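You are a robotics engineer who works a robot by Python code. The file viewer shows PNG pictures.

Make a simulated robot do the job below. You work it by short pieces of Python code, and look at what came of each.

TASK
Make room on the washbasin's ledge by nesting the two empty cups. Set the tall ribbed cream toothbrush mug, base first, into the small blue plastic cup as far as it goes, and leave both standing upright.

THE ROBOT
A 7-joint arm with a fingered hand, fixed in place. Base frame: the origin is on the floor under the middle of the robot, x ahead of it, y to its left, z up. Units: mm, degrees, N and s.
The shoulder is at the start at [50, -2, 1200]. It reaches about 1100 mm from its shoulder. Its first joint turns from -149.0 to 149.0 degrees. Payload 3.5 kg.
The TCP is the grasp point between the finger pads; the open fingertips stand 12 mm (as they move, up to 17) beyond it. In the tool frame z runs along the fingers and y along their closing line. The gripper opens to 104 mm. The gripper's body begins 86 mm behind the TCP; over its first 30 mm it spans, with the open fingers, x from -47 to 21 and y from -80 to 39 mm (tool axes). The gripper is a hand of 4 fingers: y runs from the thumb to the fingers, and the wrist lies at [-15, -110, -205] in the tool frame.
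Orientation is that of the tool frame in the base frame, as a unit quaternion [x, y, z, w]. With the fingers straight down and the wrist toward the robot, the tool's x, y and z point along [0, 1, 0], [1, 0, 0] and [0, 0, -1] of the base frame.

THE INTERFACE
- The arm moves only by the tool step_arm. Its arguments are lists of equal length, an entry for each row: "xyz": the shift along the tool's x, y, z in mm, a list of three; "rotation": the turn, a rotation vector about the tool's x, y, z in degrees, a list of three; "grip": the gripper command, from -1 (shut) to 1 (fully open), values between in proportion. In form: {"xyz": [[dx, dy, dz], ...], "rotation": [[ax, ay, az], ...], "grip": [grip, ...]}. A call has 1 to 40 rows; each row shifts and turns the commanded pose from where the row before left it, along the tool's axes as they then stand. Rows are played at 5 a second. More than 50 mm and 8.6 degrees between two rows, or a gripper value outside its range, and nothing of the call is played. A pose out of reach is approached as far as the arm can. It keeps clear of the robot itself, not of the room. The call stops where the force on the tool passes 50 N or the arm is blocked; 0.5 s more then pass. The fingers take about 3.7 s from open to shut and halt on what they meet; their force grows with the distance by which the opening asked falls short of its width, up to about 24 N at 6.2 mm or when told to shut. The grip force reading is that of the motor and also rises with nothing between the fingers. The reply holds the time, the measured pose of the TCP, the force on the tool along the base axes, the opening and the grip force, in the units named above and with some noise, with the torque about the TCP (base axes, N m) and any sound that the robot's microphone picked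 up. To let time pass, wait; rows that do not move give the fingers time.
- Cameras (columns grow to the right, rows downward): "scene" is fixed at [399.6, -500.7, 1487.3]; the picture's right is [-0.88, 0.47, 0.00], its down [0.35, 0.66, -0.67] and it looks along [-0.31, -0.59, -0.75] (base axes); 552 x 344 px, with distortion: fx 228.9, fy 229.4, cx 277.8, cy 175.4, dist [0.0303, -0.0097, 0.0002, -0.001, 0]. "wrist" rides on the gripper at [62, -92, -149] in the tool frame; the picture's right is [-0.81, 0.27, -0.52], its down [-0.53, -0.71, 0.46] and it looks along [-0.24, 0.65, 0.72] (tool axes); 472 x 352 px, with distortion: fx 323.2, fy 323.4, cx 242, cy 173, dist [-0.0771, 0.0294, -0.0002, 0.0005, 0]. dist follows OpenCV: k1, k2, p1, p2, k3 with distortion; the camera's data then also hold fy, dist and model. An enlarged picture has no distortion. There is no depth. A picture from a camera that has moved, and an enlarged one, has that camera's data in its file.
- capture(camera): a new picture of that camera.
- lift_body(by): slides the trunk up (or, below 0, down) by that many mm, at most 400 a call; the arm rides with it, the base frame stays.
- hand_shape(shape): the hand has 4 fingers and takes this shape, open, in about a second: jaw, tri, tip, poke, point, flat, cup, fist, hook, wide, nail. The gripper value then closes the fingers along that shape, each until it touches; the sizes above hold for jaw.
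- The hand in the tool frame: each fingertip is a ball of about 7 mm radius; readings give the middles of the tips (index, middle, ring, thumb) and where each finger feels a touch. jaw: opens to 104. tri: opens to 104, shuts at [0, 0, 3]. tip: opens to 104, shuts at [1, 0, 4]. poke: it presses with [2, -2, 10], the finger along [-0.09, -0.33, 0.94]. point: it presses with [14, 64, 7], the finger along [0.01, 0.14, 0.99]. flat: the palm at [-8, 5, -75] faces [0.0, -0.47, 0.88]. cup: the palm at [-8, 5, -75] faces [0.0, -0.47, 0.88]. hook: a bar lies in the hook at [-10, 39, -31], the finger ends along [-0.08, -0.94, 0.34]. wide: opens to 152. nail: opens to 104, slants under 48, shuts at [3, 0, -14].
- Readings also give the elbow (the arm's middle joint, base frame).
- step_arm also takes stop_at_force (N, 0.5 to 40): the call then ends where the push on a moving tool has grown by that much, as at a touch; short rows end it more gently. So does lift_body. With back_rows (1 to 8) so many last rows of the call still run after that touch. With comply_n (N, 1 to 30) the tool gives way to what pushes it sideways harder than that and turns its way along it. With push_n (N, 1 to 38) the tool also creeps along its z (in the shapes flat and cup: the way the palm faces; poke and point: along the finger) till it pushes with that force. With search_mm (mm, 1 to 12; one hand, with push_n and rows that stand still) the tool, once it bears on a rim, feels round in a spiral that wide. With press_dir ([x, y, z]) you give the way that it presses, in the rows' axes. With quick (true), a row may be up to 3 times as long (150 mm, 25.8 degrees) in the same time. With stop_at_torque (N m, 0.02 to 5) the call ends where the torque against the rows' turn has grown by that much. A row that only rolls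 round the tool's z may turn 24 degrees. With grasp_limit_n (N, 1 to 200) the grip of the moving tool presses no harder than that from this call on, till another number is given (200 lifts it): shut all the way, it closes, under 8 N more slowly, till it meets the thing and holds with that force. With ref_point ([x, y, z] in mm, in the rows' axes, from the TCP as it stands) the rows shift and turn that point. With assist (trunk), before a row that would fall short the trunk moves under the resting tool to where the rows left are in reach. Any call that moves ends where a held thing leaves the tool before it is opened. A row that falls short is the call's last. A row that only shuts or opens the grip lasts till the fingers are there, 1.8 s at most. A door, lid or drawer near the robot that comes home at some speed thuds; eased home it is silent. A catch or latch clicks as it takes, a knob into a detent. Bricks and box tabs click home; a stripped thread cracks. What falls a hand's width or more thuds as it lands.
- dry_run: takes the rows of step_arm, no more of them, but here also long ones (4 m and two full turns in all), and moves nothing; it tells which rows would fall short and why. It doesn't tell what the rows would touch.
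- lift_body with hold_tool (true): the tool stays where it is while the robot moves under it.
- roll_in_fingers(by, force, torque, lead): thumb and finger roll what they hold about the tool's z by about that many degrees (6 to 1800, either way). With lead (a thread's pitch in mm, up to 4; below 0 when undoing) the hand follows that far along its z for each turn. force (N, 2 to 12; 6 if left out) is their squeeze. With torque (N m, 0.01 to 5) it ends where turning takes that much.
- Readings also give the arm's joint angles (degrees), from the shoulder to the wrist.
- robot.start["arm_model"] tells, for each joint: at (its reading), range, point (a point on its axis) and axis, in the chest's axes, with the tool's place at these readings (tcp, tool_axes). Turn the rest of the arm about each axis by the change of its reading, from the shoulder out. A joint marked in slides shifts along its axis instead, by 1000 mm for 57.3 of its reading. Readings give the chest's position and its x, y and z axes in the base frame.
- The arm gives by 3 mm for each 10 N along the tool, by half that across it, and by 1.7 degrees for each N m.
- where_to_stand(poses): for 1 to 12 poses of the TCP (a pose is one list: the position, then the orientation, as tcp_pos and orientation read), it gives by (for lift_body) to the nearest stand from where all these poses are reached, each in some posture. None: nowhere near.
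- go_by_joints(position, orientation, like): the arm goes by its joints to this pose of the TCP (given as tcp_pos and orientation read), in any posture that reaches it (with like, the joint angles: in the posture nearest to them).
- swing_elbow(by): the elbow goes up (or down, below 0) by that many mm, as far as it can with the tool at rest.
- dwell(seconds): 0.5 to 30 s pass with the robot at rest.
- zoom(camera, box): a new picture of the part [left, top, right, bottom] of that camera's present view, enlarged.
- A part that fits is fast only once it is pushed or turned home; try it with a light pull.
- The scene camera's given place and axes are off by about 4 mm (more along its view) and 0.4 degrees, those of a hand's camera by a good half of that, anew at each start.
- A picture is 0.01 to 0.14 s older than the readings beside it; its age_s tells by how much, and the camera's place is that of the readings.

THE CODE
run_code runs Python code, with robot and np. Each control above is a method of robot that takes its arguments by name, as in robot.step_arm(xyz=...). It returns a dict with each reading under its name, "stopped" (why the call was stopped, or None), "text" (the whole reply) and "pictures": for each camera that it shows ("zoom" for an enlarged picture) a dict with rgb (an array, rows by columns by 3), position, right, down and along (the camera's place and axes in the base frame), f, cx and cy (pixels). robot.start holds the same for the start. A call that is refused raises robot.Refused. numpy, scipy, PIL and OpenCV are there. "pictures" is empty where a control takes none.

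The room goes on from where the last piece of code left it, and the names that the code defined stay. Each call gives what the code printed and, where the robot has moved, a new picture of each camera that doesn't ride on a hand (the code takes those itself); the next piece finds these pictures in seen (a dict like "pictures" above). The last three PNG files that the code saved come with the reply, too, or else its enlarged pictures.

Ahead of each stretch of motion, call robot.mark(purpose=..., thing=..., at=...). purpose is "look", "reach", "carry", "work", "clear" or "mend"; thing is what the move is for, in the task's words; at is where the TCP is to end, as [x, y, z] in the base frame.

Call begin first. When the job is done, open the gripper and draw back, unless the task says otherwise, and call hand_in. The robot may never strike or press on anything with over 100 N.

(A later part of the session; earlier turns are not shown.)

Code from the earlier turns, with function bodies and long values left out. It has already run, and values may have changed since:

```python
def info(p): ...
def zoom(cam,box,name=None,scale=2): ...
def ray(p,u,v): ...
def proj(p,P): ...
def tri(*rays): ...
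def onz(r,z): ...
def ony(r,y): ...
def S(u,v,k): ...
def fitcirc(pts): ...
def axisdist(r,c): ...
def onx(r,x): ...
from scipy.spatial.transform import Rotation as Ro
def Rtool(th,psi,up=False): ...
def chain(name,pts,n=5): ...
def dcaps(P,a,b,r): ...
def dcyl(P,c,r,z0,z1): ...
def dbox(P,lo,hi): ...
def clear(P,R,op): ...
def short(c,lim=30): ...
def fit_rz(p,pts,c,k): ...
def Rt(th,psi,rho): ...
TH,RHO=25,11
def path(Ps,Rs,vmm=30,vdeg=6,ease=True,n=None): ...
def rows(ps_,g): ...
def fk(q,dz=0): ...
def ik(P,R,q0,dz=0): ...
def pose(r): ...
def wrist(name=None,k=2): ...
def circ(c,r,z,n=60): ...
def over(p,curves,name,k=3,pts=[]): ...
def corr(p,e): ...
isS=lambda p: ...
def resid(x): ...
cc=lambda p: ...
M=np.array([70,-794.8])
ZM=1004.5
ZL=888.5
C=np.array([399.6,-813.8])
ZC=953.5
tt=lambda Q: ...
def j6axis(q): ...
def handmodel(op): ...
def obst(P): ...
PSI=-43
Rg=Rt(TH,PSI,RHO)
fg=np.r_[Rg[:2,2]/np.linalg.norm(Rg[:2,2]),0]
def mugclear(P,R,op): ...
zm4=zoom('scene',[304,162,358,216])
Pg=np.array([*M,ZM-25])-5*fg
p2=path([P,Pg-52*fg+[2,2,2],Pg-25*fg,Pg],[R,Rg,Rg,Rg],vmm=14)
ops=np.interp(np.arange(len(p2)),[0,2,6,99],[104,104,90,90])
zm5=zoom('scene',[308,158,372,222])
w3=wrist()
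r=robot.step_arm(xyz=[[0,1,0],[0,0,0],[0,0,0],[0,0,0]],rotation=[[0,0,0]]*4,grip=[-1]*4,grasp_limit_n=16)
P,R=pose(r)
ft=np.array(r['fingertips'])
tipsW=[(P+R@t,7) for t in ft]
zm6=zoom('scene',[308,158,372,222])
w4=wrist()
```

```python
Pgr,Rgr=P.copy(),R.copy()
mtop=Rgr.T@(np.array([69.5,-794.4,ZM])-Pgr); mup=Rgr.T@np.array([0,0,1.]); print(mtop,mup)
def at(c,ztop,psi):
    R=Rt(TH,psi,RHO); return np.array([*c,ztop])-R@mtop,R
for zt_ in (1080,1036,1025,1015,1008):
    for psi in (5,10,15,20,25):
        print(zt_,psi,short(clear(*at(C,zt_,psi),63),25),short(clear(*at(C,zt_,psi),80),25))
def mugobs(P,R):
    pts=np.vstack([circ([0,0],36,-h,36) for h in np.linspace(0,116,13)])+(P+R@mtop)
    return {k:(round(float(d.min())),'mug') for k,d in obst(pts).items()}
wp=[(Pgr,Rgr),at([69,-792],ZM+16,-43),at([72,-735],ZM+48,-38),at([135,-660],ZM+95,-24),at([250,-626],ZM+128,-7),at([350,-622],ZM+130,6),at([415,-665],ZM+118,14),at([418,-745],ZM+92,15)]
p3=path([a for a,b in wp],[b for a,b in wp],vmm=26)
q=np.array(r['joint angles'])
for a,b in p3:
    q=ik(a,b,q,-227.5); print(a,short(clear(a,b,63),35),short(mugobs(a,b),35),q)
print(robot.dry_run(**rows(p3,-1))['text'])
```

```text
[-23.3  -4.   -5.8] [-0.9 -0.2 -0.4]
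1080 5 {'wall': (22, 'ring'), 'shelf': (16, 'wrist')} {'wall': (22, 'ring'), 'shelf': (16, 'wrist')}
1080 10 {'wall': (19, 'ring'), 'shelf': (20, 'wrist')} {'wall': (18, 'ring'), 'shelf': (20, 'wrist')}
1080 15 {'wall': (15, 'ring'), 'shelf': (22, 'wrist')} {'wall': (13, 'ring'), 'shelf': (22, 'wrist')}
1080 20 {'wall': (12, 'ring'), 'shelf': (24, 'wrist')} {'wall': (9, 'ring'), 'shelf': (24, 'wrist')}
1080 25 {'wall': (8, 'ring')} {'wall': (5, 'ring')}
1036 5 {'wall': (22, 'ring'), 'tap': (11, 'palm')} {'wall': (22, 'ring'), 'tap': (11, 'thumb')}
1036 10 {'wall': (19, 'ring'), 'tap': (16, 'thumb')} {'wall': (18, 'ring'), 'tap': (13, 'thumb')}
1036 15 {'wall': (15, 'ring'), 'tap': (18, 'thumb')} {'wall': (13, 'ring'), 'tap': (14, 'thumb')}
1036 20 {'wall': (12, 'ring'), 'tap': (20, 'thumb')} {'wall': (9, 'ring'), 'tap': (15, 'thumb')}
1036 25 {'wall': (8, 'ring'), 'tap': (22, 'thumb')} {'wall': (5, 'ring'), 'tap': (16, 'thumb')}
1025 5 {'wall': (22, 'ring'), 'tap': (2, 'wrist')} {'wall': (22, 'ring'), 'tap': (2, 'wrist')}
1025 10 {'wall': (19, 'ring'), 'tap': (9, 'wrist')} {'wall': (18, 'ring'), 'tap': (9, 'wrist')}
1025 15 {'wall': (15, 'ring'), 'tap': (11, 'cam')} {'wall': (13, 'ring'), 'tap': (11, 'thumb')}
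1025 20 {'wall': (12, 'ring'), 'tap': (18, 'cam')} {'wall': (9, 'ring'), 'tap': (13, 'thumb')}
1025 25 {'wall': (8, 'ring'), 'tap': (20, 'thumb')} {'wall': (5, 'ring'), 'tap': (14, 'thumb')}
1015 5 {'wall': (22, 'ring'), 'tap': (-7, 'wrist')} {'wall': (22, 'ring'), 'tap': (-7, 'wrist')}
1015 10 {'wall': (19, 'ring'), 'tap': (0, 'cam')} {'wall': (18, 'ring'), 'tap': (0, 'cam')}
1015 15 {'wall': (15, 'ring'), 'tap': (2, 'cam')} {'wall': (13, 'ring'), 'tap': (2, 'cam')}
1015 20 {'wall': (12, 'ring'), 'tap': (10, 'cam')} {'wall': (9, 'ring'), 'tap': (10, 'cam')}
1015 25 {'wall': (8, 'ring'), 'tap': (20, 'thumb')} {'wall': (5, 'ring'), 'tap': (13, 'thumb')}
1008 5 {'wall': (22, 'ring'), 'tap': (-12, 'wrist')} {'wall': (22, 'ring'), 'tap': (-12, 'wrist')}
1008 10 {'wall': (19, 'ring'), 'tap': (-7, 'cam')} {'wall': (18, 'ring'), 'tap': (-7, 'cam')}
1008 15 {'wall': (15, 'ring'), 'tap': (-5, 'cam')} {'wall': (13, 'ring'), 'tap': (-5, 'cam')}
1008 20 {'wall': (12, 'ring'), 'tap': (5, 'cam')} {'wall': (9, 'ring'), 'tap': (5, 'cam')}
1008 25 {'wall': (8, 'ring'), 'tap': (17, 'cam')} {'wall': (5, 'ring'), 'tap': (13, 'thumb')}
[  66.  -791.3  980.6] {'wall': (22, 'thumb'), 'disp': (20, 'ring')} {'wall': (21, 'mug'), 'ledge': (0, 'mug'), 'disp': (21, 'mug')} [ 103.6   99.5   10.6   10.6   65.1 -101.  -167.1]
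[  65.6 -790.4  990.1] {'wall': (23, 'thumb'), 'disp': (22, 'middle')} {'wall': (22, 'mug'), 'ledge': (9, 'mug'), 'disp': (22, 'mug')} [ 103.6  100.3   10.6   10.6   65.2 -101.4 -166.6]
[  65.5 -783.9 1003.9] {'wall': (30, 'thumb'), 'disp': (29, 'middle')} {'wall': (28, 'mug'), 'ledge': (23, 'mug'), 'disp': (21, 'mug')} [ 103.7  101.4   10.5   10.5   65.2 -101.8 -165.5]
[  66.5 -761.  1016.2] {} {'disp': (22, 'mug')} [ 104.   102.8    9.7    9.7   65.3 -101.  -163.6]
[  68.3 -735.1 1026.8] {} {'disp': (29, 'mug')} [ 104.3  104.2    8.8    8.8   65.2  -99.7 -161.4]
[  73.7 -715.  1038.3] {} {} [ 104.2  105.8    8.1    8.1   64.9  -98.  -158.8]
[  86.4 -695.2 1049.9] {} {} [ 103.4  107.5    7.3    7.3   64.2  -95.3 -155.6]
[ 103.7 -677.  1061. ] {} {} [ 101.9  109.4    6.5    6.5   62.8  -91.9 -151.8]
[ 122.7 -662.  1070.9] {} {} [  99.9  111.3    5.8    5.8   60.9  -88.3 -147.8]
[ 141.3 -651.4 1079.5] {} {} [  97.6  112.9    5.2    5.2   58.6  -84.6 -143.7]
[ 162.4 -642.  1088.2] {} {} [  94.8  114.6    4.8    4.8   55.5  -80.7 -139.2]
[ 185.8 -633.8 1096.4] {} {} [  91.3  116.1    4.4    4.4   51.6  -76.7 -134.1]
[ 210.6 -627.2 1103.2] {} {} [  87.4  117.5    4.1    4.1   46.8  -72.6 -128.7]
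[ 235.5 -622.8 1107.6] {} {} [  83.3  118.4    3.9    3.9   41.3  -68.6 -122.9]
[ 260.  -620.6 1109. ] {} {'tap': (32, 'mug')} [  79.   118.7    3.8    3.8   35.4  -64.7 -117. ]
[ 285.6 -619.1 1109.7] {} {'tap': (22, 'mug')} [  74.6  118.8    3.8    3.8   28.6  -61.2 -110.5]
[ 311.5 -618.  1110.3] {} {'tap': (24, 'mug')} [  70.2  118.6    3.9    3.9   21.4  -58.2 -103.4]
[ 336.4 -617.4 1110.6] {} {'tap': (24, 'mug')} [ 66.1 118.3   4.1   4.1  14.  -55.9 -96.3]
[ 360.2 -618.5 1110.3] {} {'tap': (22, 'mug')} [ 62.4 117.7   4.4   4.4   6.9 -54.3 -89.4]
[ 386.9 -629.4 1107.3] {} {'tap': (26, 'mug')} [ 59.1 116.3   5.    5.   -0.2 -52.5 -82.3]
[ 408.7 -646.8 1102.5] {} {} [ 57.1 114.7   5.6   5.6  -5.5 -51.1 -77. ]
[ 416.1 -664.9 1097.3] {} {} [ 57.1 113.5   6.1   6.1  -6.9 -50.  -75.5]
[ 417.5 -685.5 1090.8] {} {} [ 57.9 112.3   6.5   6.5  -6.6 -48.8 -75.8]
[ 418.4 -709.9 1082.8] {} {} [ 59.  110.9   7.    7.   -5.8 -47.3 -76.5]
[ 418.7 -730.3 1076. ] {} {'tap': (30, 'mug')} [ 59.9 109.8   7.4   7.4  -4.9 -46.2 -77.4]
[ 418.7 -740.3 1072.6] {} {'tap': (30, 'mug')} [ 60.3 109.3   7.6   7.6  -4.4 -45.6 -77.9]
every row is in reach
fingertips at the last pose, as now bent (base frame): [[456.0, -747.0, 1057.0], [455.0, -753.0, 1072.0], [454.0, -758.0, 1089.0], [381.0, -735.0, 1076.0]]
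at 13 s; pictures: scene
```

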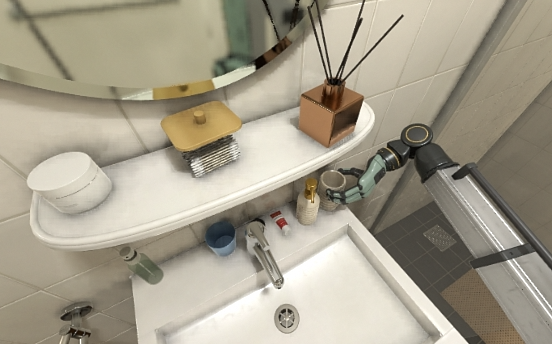

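```python
wp=[(Pgr,Rgr),at([69,-792],ZM+16,-43),at([72,-735],ZM+48,-38),at([135,-660],ZM+95,-24),at([250,-626],ZM+129,-6),at([350,-622],ZM+131,9),at([415,-665],ZM+118,18),at([416,-750],ZM+92,21)]
p3=path([a for a,b in wp],[b for a,b in wp],vmm=25)
print(min(min(v[0] for v in clear(a,b,63).values()) for a,b in p3),min(min(v[0] for v in mugobs(a,b).values()) for a,b in p3[2:]))
w4z=zoom('wrist',[60,120,280,310])
robot.mark(purpose='carry',thing='tall ribbed cream toothbrush mug',at=at(C,1035,21)[0].round(1).tolist())
r=robot.step_arm(**rows(p3,-1)); print(r['text'])
P,R=pose(r); Pc,Rc=p3[-1]; print(P-Pc,np.degrees(Ro.from_matrix(Rc.T@R).as_rotvec()))
def mugcurves(P,R,top=None,up_=None):
    T=P+R@(mtop if top is None else top); u=R@(mup if up_ is None else up_); a=np.cross(u,[1,0,0]); a/=np.linalg.norm(a); b=np.cross(u,a); t=np.linspace(0,2*np.pi,60)[:,None]
    return [T-h*u+rr*(np.cos(t)*a+np.sin(t)*b) for h,rr in [(0,29.9),(115.5,29.1),(97.5,33.1)]]
cupc=lambda:[circ(C,38.1,ZC),circ(C,30.6,ZL+1)]
w5=wrist(); over(cc(w5),mugcurves(P,R)+cupc(),'w5.png',3)
z7=zoom('scene',[140,195,280,300]); over(cc(z7),mugcurves(P,R)+cupc(),'z7.png',3)
```

```text
20 21
time_s: 19.1
tcp_pos: [418.2, -745.6, 1073.1]
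orientation: [0.645, 0.544, -0.47, 0.261]
contact_force: [-0.2, -0.1, -1.6]
torque: [0.04, 0.05, 0.0]
opening: 61.7
gripper_force: 16.3
shape: jaw
fingertips: [[5.7, 38.7, 4.2], [-11.7, 36.4, 3.7], [-27.7, 34.3, 0.4], [0.3, -39.1, 3.4]]
touch: [[6.6, 34.2, 4.8], [-11.0, 32.0, 3.9], [-25.1, 29.1, -0.7], [0.1, -34.0, 2.1]]
joint angles: [58.8, 108.7, 8.8, 6.9, -13.5, -46.2, -68.4]
elbow: [329.7, -467.4, 1156.0]
joints allow a turn about the tool's z of: [200.0, -130.0]
trunk travel left (down, up): [-460.0, 250.0]
chest position: [-0.2, -1.9, 975.4]
chest axes: [[1.0, 0.0001, 0.0005], [-0.0001, 1.0, 0.0002], [-0.0005, -0.0002, 1.0]]
[ 1.  -0.2  0.5] [-0.2 -0.  -0.2]
at 19 s; pictures: scene, w5.png, z7.png
```

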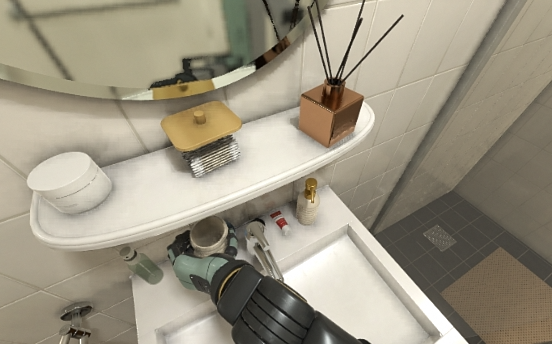

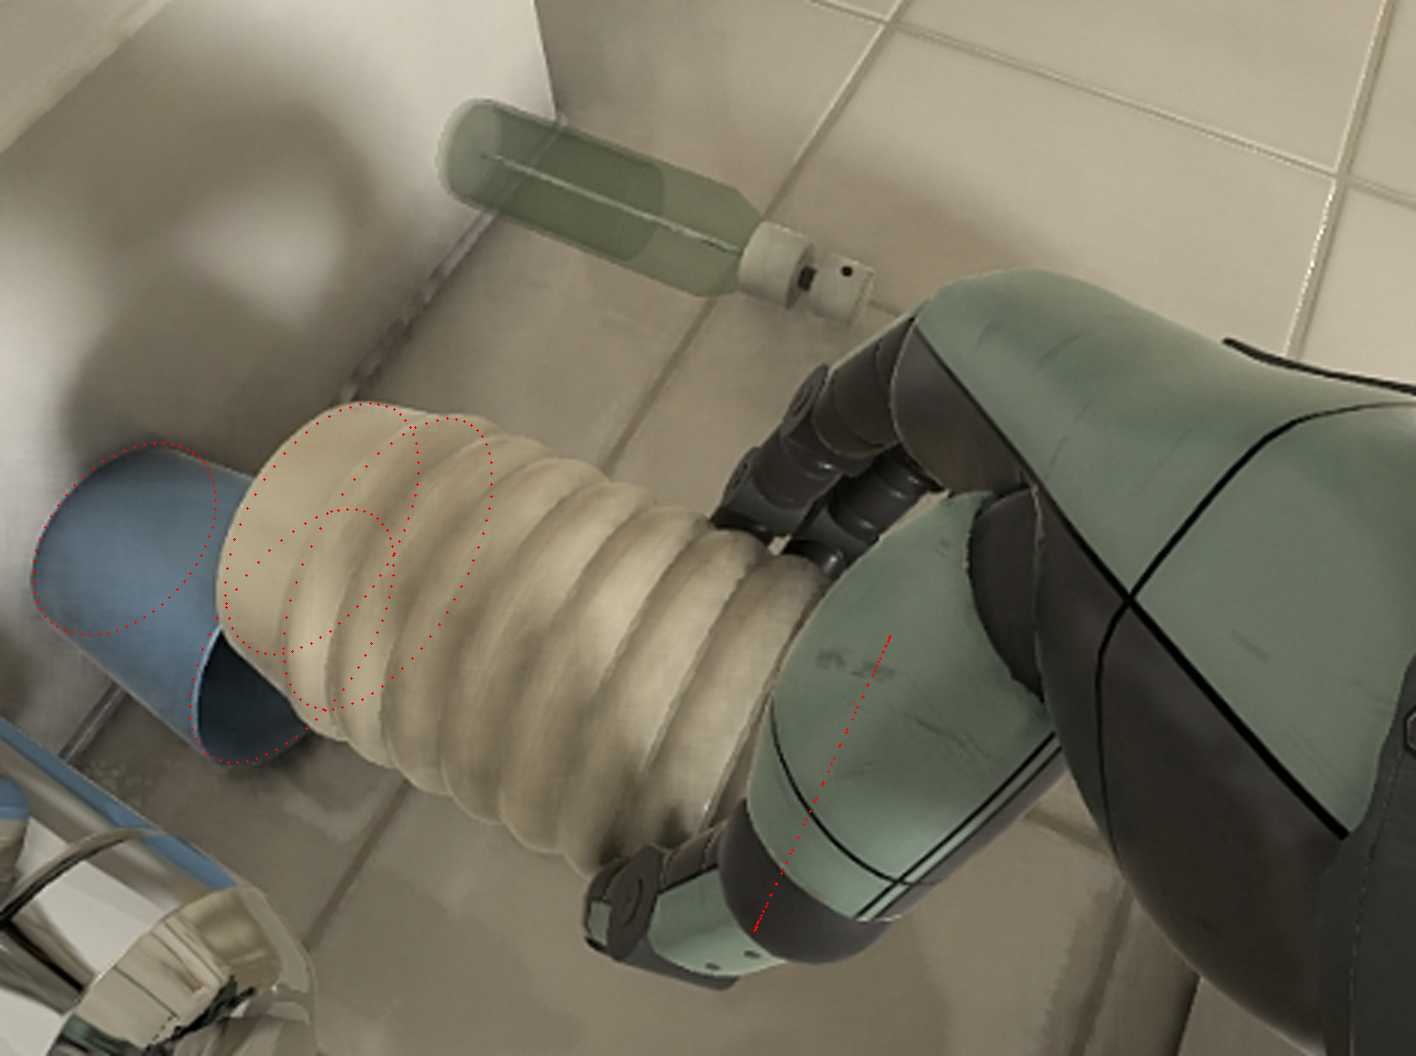

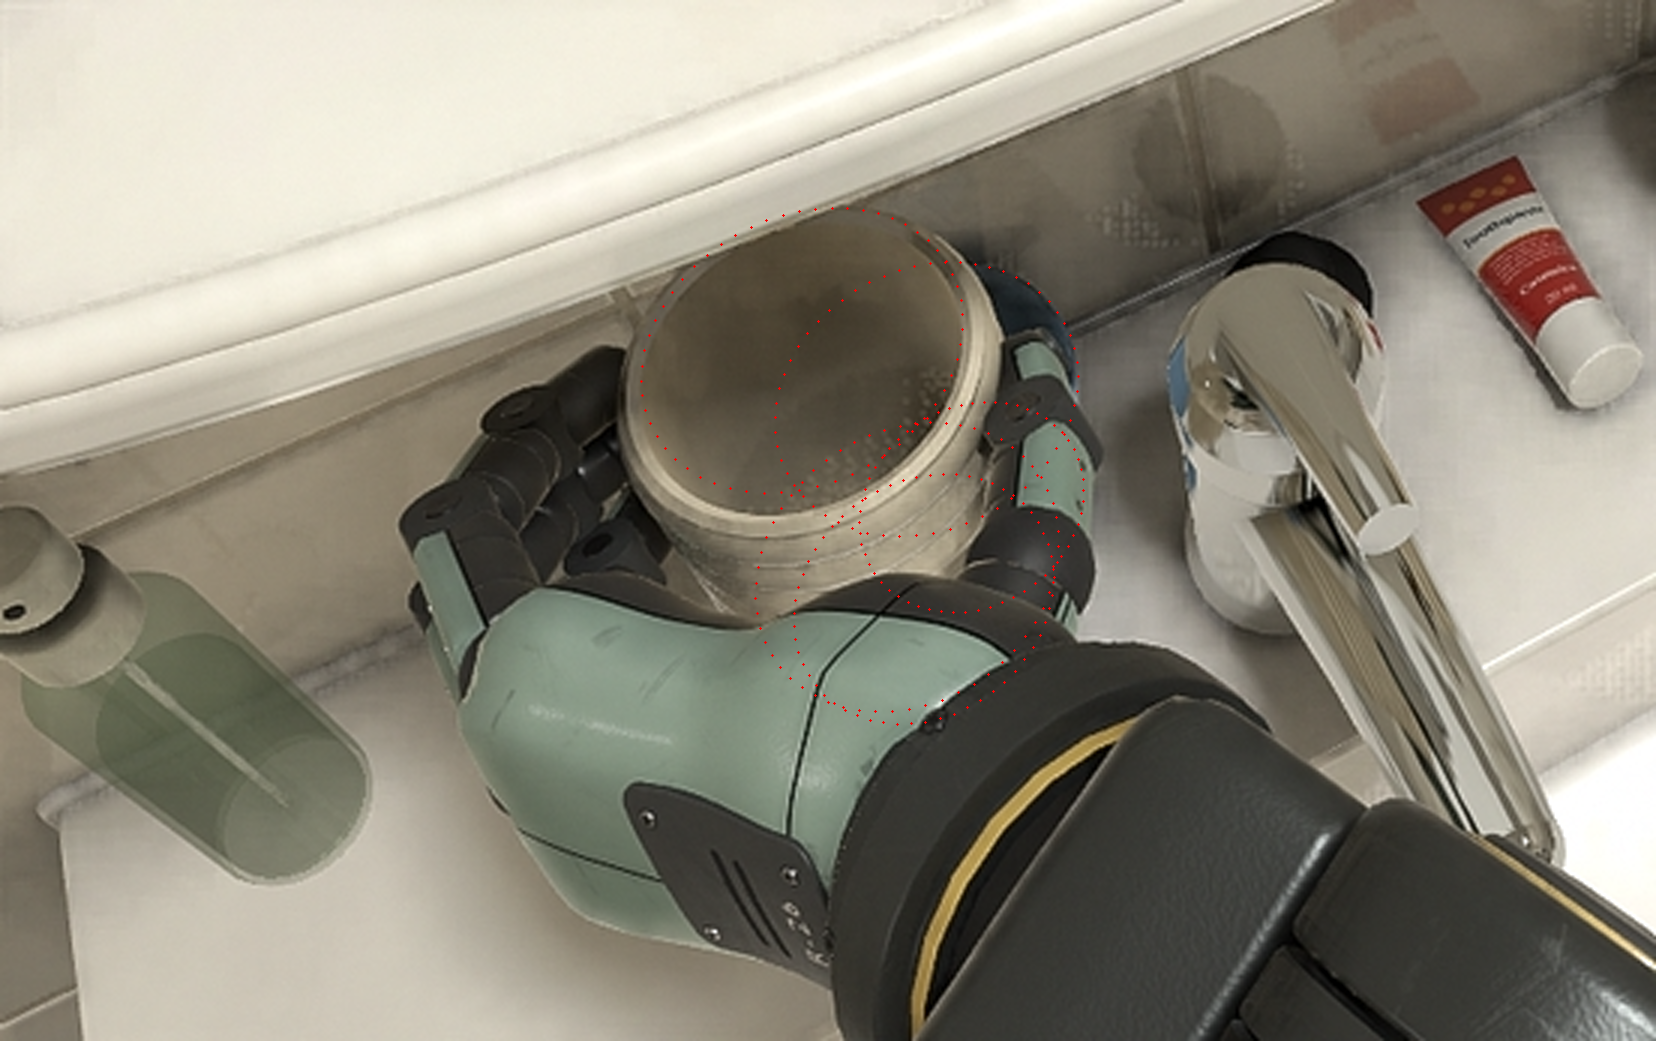

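```python
C=np.array([399.2,-813.8])
wp=[(P,R),at([405,-790],ZC+116+17,21),at(C+[0,.7],ZC+116+9,21)]
p4=path([a for a,b in wp],[b for a,b in wp],vmm=14)
print(min(min(v[0] for v in clear(a,b,63).values()) for a,b in p4),[short(mugobs(a,b),20) for a,b in p4])
r=robot.step_arm(**rows(p4,-1)); print(r['text'])
P,R=pose(r); Pc,Rc=p4[-1]; print(P-Pc,np.degrees(Ro.from_matrix(Rc.T@R).as_rotvec()),P+R@mtop,R@mup*100)
w6=zoom('wrist',[0,95,200,275]); over(cc(w6),mugcurves(P,R)+cupc(),'w6.png',3)
z8=zoom('scene',[160,185,290,285]); over(cc(z8),mugcurves(P,R)[:1]+cupc(),'z8.png',3)
```

```text
12 [{}, {}, {}, {}, {}, {'wall': (15, 'mug')}, {'wall': (6, 'mug')}, {'wall': (2, 'mug')}]
time_s: 20.8
tcp_pos: [399.7, -809.3, 1053.2]
orientation: [0.646, 0.541, -0.472, 0.26]
contact_force: [0.3, 0.8, -1.4]
torque: [-0.03, 0.01, 0.05]
opening: 61.3
gripper_force: 16.2
shape: jaw
fingertips: [[5.7, 38.7, 4.2], [-9.9, 37.0, 3.9], [-27.7, 34.3, 0.4], [0.3, -39.1, 3.4]]
touch: [[7.0, 34.3, 4.3], [-10.2, 33.1, 5.4], [-25.1, 30.2, -1.6], [-0.3, -33.8, 2.0]]
joint angles: [62.7, 106.0, 9.9, 8.0, -10.0, -42.7, -72.3]
elbow: [319.2, -527.2, 1143.0]
joints allow a turn about the tool's z of: [30.0, -110.0]
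trunk travel left (down, up): [-460.0, 250.0]
chest position: [-0.3, -2.0, 975.4]
chest axes: [[1.0, 0.0001, 0.0006], [-0.0001, 1.0, 0.0003], [-0.0006, -0.0003, 1.0]]
[-0.7 -0.8 -1.4] [ 0.2 -0.2 -0. ] [ 398.6 -813.8 1077.1] [  0.5  -0.  100. ]
at 21 s; pictures: scene, w6.png, z8.png
```

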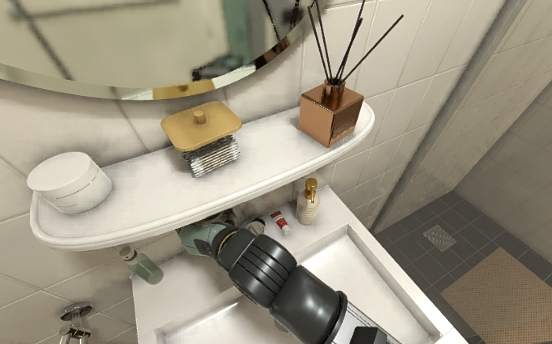

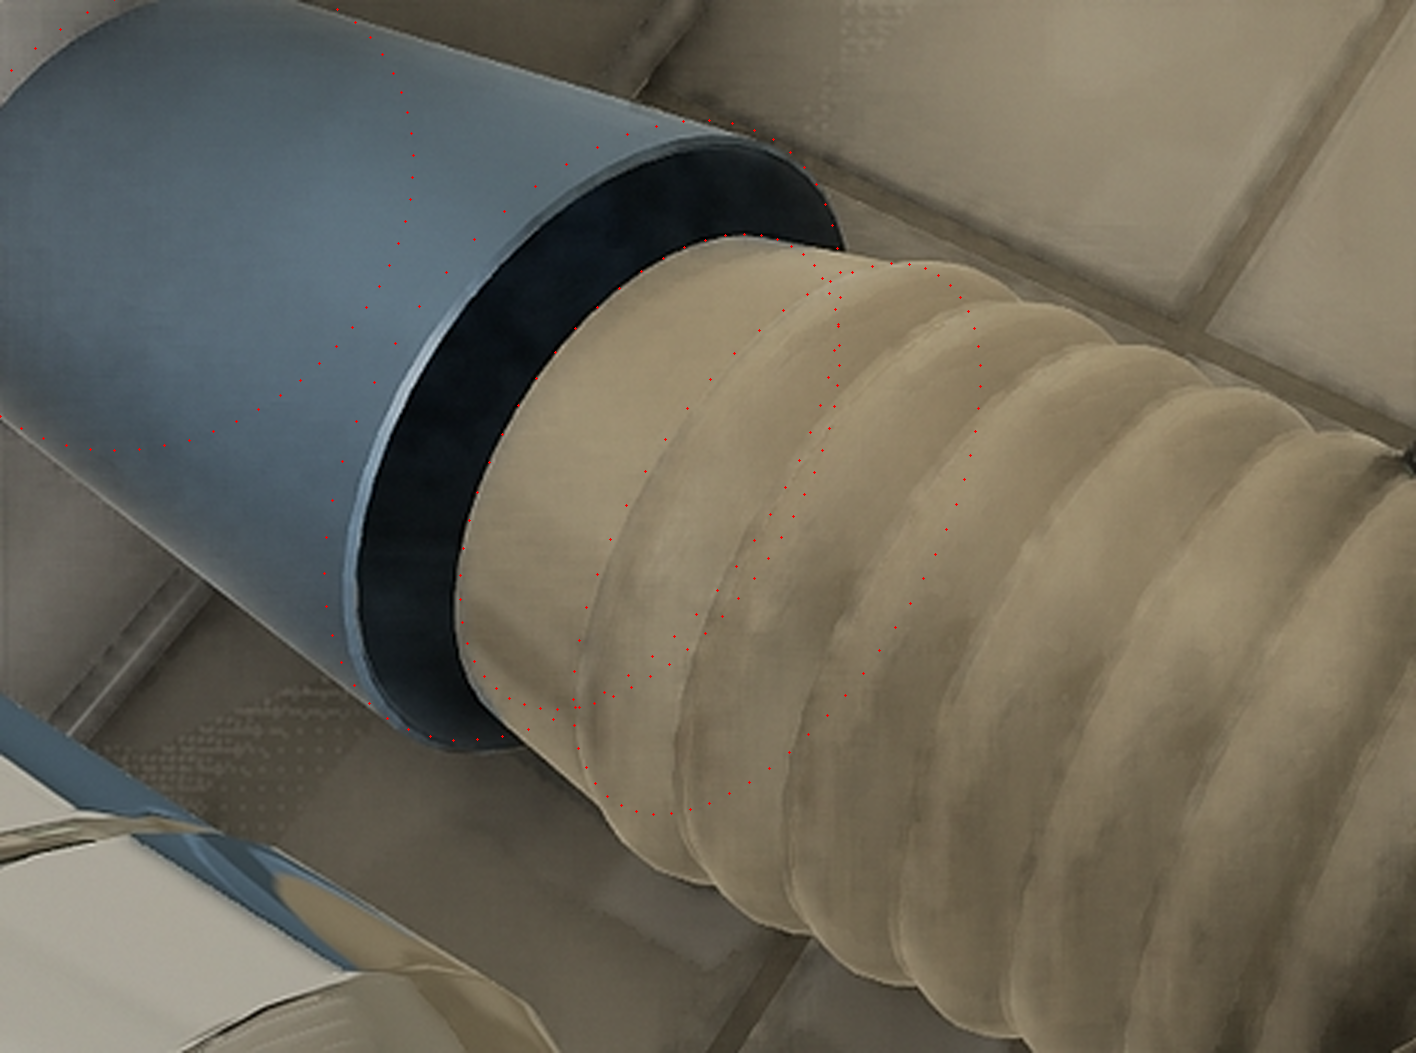

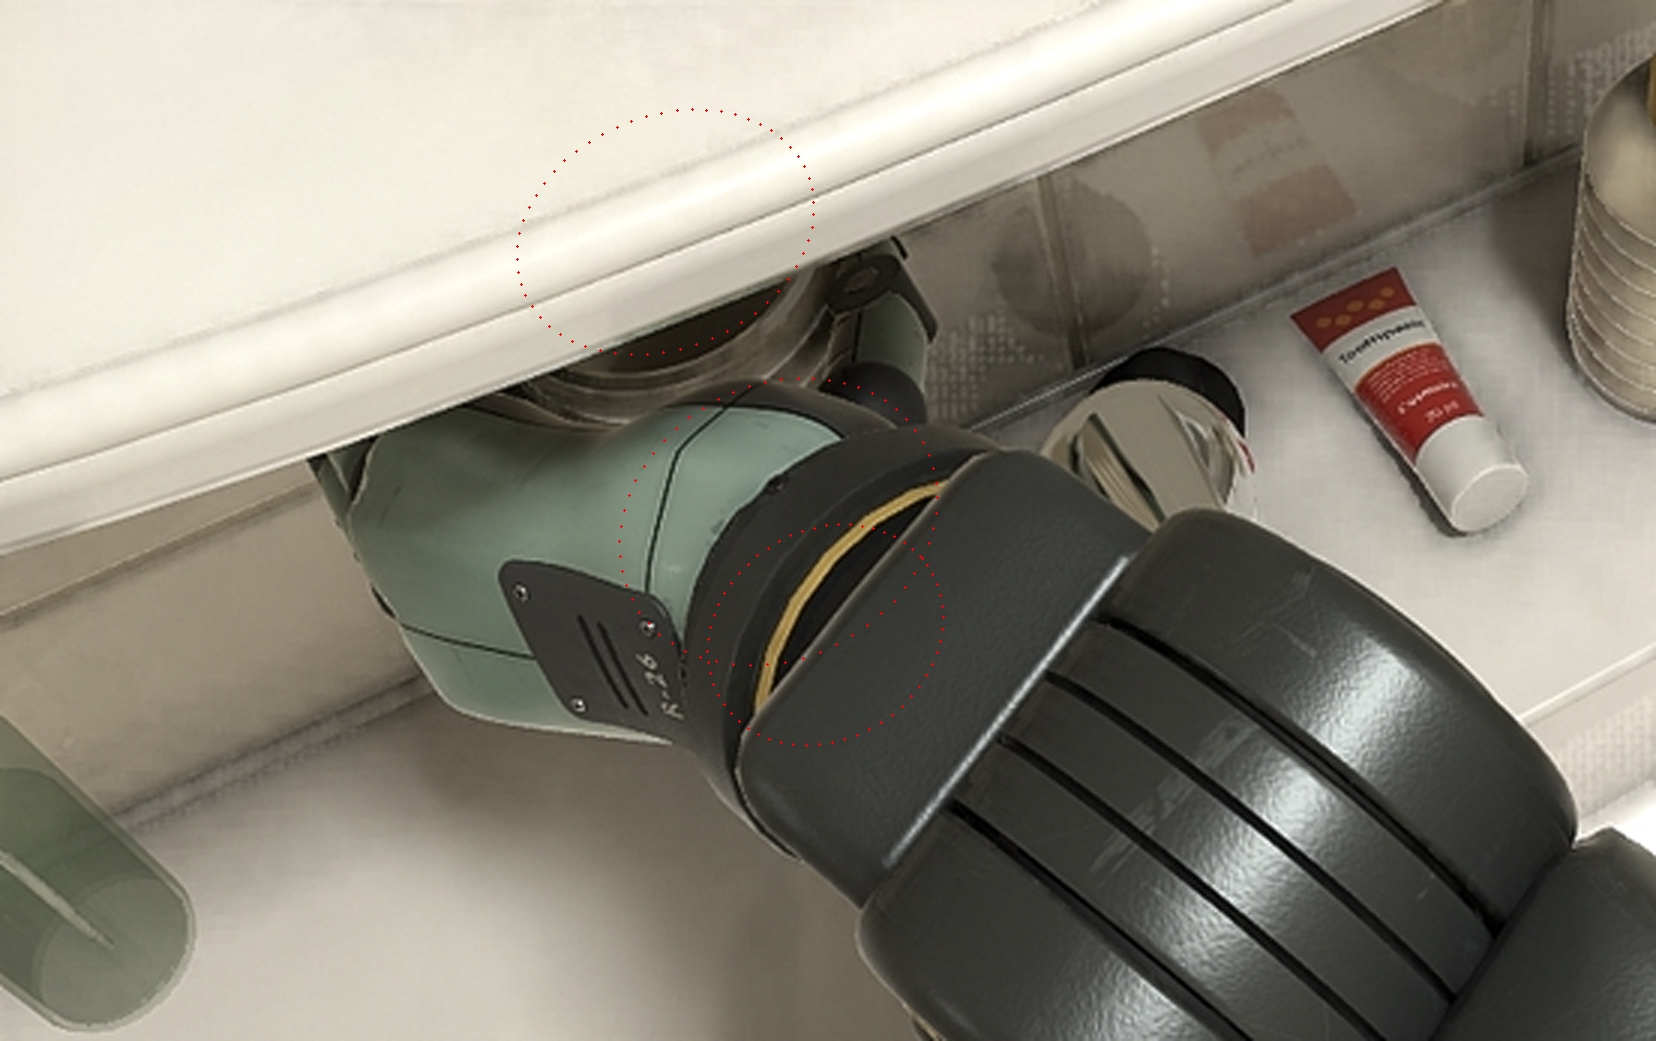

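```python
rim6=[(700,136),(640,153),(560,205),(480,283),(410,375),(362,480),(343,580),(352,660),(385,720),(430,747),(480,752),(760,142),(805,170),(835,210),(845,245)]
mb6=[(740,235),(680,250),(620,288),(550,358),(500,440),(465,520),(453,600),(463,665)]
cb6=[(0,104),(50,55),(110,12)]
for z in (951,953.5,955,957): print(z,fitcirc([onz(ray(cc(w6),*S(u,v,3)),z) for u,v in rim6]))
for z in (959,961.5,964): print(z,fitcirc([onz(ray(cc(w6),*S(u,v,3)),z) for u,v in mb6]))
print([onz(ray(cc(w6),*S(u,v,3)),ZL+1) for u,v in cb6])
print('wall',[onz(ray(cc(w6),*S(u,v,3)),ZL) for u,v in [(50,720),(170,575),(610,80)]],[onz(ray(cc(w6),*S(u,v,3)),ZL+4) for u,v in [(90,745),(205,600),(650,95)]])
cb5=[(150,447),(100,462),(60,500),(36,550),(35,595),(50,622)]
print(fitcirc([onz(ray(cc(w5),*S(u,v,3)),ZL+1) for u,v in cb5]))
print(cc(w6)['position'])
```

```text
951 (array([ 399.9, -821.9,   39.4]), np.float64(0.7164359129089917))
953.5 (array([ 399.2, -818.2,   38.6]), np.float64(0.7024375876116054))
955 (array([ 398.8, -815.9,   38.2]), np.float64(0.6940385924252155))
957 (array([ 398.2, -812.8,   37.5]), np.float64(0.6828399321964298))
959 (array([ 398.3, -819.2,   30.9]), np.float64(0.29756355425863745))
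961.5 (array([ 397.6, -815.2,   30.3]), np.float64(0.2913617443907732))
964 (array([ 396.9, -811.2,   29.6]), np.float64(0.2851599344349509))
[array([ 395. , -785. ,  889.5]), array([ 402.1, -785. ,  889.5]), array([ 409.8, -786.4,  889.5])]
wall [array([ 340.8, -850.6,  888.5]), array([ 362.8, -850. ,  888.5]), array([ 453.9, -852.3,  888.5])] [array([ 340.3, -854.3,  892.5]), array([ 362.2, -853.2,  892.5]), array([ 456. , -856.2,  892.5])]
(array([ 398.9, -812.5,   29.6]), np.float64(0.5144651852291133))
[ 363.4 -628.  1079. ]
at 21 s; pictures: none, as the robot has not moved
```

```python
dzs=[4.7]*6+[1.2]*32
pts=[(Pc,Rc)]
for i,d_ in enumerate(dzs):
    pts.append((pts[-1][0]+np.array([.33 if i<3 else 0,-.1 if i<3 else 0,-d_]),Rc))
r=robot.step_arm(**rows(pts,-1),stop_at_force=2.5); print(r['text'])
P,R=pose(r); print(P+R@mtop,R@mup*100,short(clear(P,R,63)))
w7=zoom('wrist',[30,95,250,285]); over(cc(w7),mugcurves(P,R)+cupc(),'w7.png',3)
w7f=wrist('w7f.png')
z9=zoom('scene',[160,185,290,285]); over(cc(z9),mugcurves(P,R)[:1],'z9.png',2)
```

```text
time_s: 23.5
tcp_pos: [400.0, -806.5, 1021.5]
orientation: [0.645, 0.541, -0.473, 0.26]
contact_force: [-0.1, 0.0, -1.6]
torque: [0.01, 0.01, -0.01]
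opening: 60.8
gripper_force: 16.8
shape: jaw
fingertips: [[5.7, 38.7, 4.2], [-11.1, 37.4, 3.7], [-27.7, 34.3, 0.4], [0.3, -39.1, 3.4]]
touch: [[7.2, 33.7, 5.9], [-9.8, 33.4, 4.7], [-25.7, 29.3, -1.4], [-1.1, -34.3, 2.1]]
joint angles: [62.6, 103.6, 9.7, 7.8, -10.5, -40.4, -71.6]
elbow: [318.1, -525.4, 1113.6]
joints allow a turn about the tool's z of: [30.0, -130.0]
trunk travel left (down, up): [-458.0, 252.0]
chest position: [-0.3, -1.9, 975.3]
chest axes: [[1.0, 0.0, 0.0006], [0.0, 1.0, 0.0002], [-0.0006, -0.0002, 1.0]]
stopped in row 11: the force on the tool changed by as much as was asked; the commanded pose now lies on the row's line, as far along as the tool got
[ 398.9 -811.  1045.4] [  0.7   0.1 100. ] {'wall': (14, 'ring'), 'tap': (22, 'thumb')}
at 24 s; pictures: scene, w7.png, w7f.png, z9.png
```

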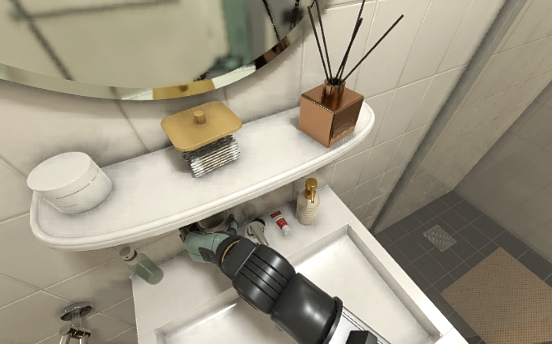

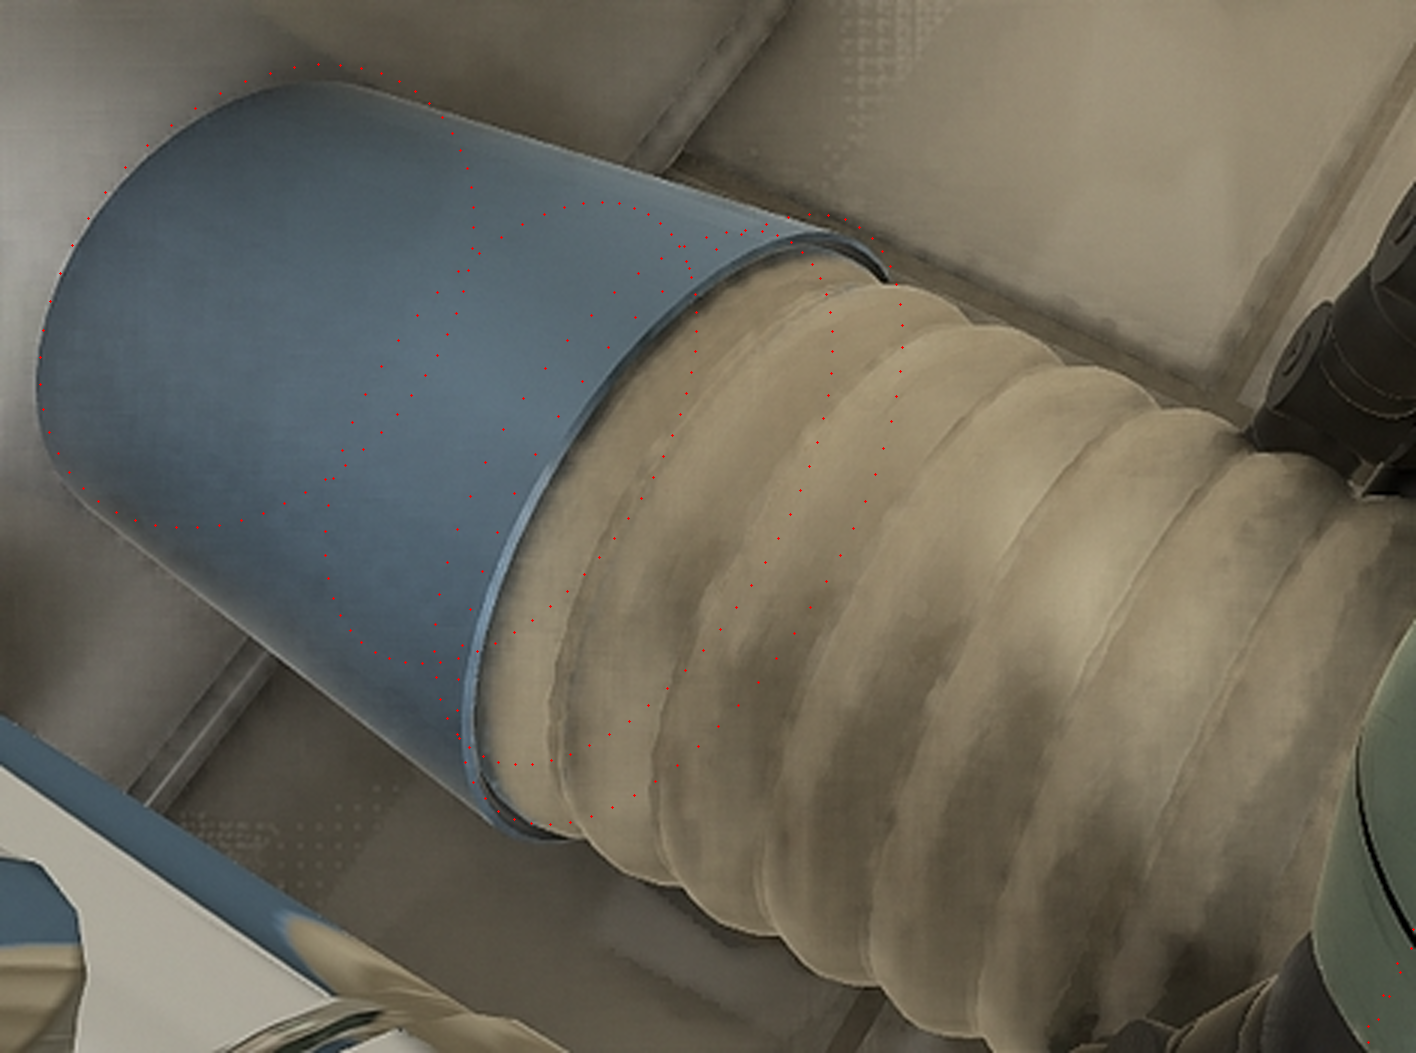

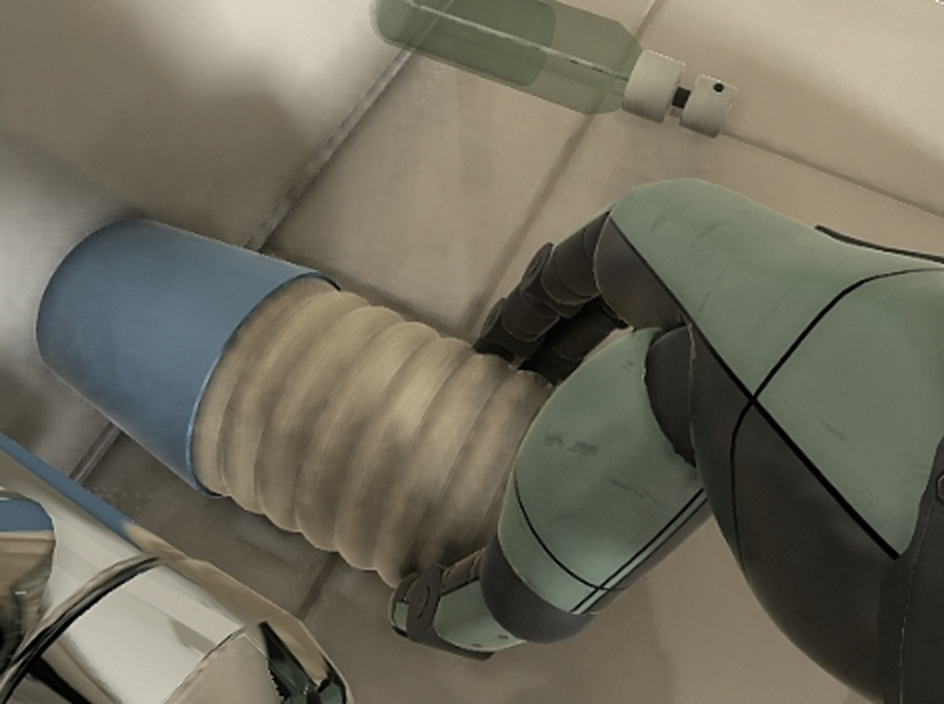

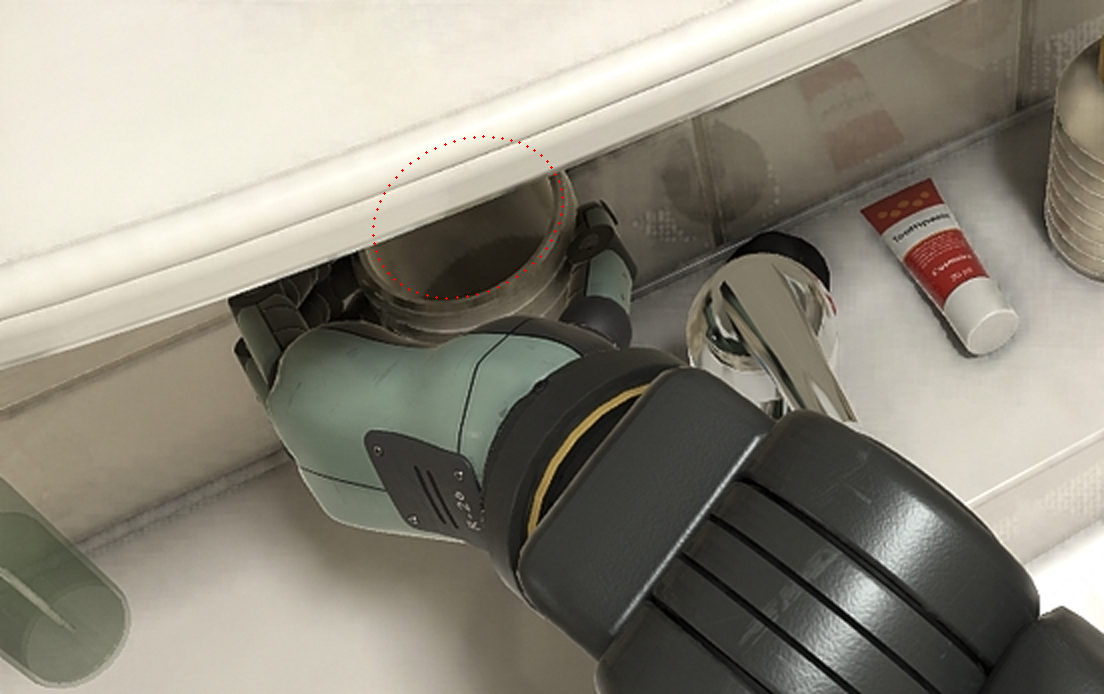

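```python
pts=[(P+np.array([0,0,-.9*i]),R) for i in range(31)]
r=robot.step_arm(**rows(pts,-1),stop_at_force=4.5); print(r['text'])
P,R=pose(r); print(P+R@mtop,R@mup*100,short(clear(P,R,63)))
w8=zoom('wrist',[30,95,250,285]); over(cc(w8),mugcurves(P,R)+cupc(),'w8.png',3)
z9=zoom('scene',[160,185,290,285]); over(cc(z9),mugcurves(P,R)[:1],'z9.png',2)
```

```text
time_s: 25.0
tcp_pos: [400.2, -806.8, 1021.3]
orientation: [0.645, 0.541, -0.473, 0.26]
contact_force: [0.1, 0.5, 0.5]
torque: [0.0, 0.06, 0.0]
opening: 60.9
gripper_force: 16.3
shape: jaw
fingertips: [[5.7, 38.7, 4.2], [-11.1, 37.4, 3.7], [-27.7, 34.3, 0.4], [0.3, -39.1, 3.4]]
touch: [[6.7, 34.2, 4.2], [-9.6, 31.6, 5.3], [-26.3, 30.0, -1.6], [-0.3, -34.4, 2.2]]
joint angles: [62.6, 103.5, 9.7, 7.8, -10.6, -40.4, -71.6]
elbow: [319.9, -521.4, 1113.7]
joints allow a turn about the tool's z of: [30.0, -130.0]
trunk travel left (down, up): [-458.0, 252.0]
chest position: [-0.4, -1.8, 975.4]
chest axes: [[1.0, 0.0, 0.0007], [0.0, 1.0, 0.0], [-0.0007, 0.0, 1.0]]
stopped in row 5: the force on the tool changed by as much as was asked; the commanded pose now lies on the row's line, as far along as the tool got
[ 399.1 -811.3 1045.2] [  0.7   0.1 100. ] {'wall': (13, 'ring'), 'tap': (22, 'thumb')}
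at 25 s; pictures: scene, w8.png, z9.png
```

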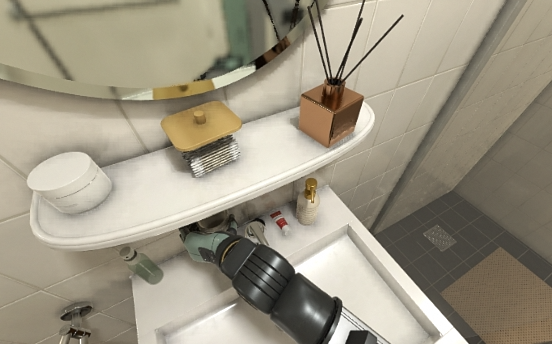

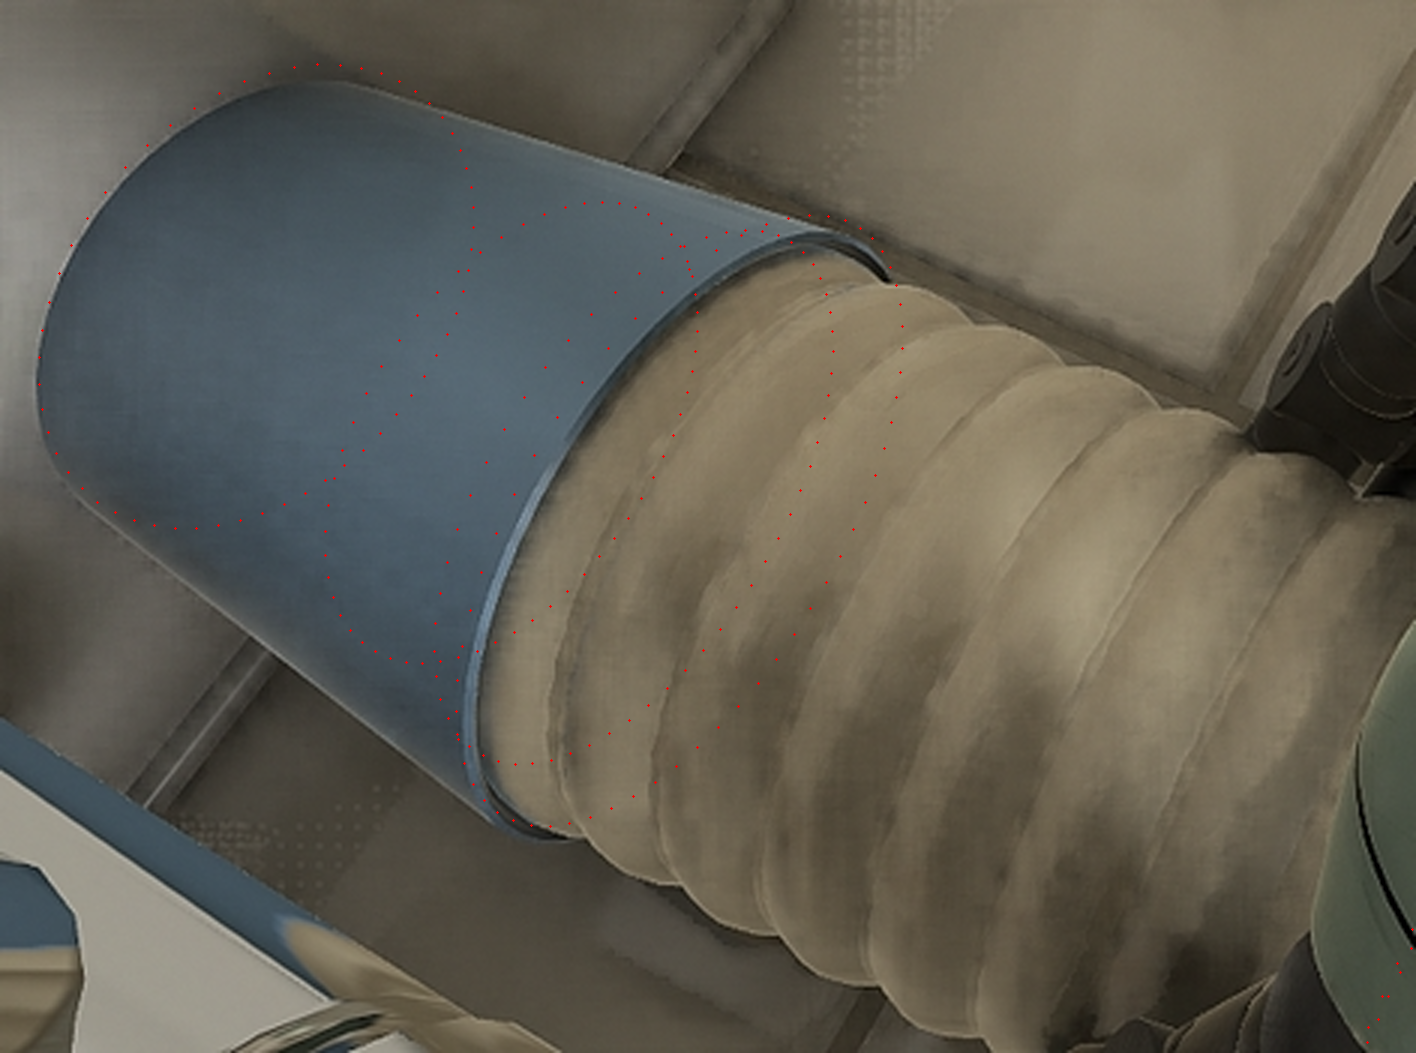

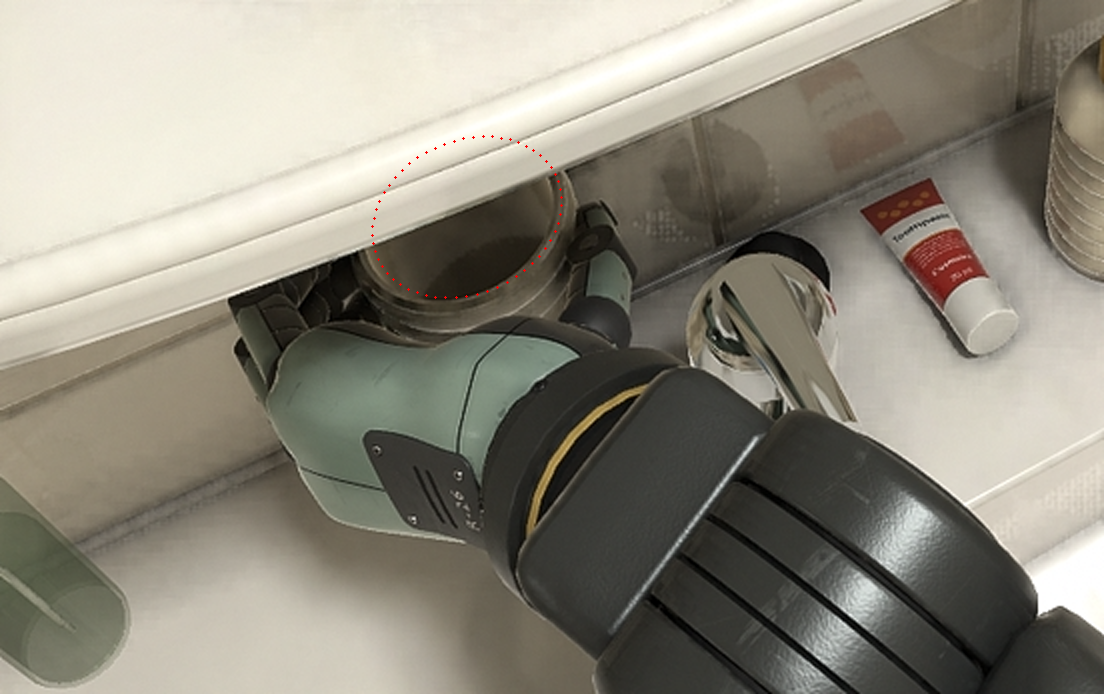

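```python
e1=zoom('wrist',[135,125,205,177],'e1.png',3)
e2=zoom('wrist',[90,205,160,257],'e2.png',3)
w9=zoom('wrist',[60,125,240,260],'w9.png',3)
```

```text
at 25 s; pictures: e1.png, e2.png, w9.png
```

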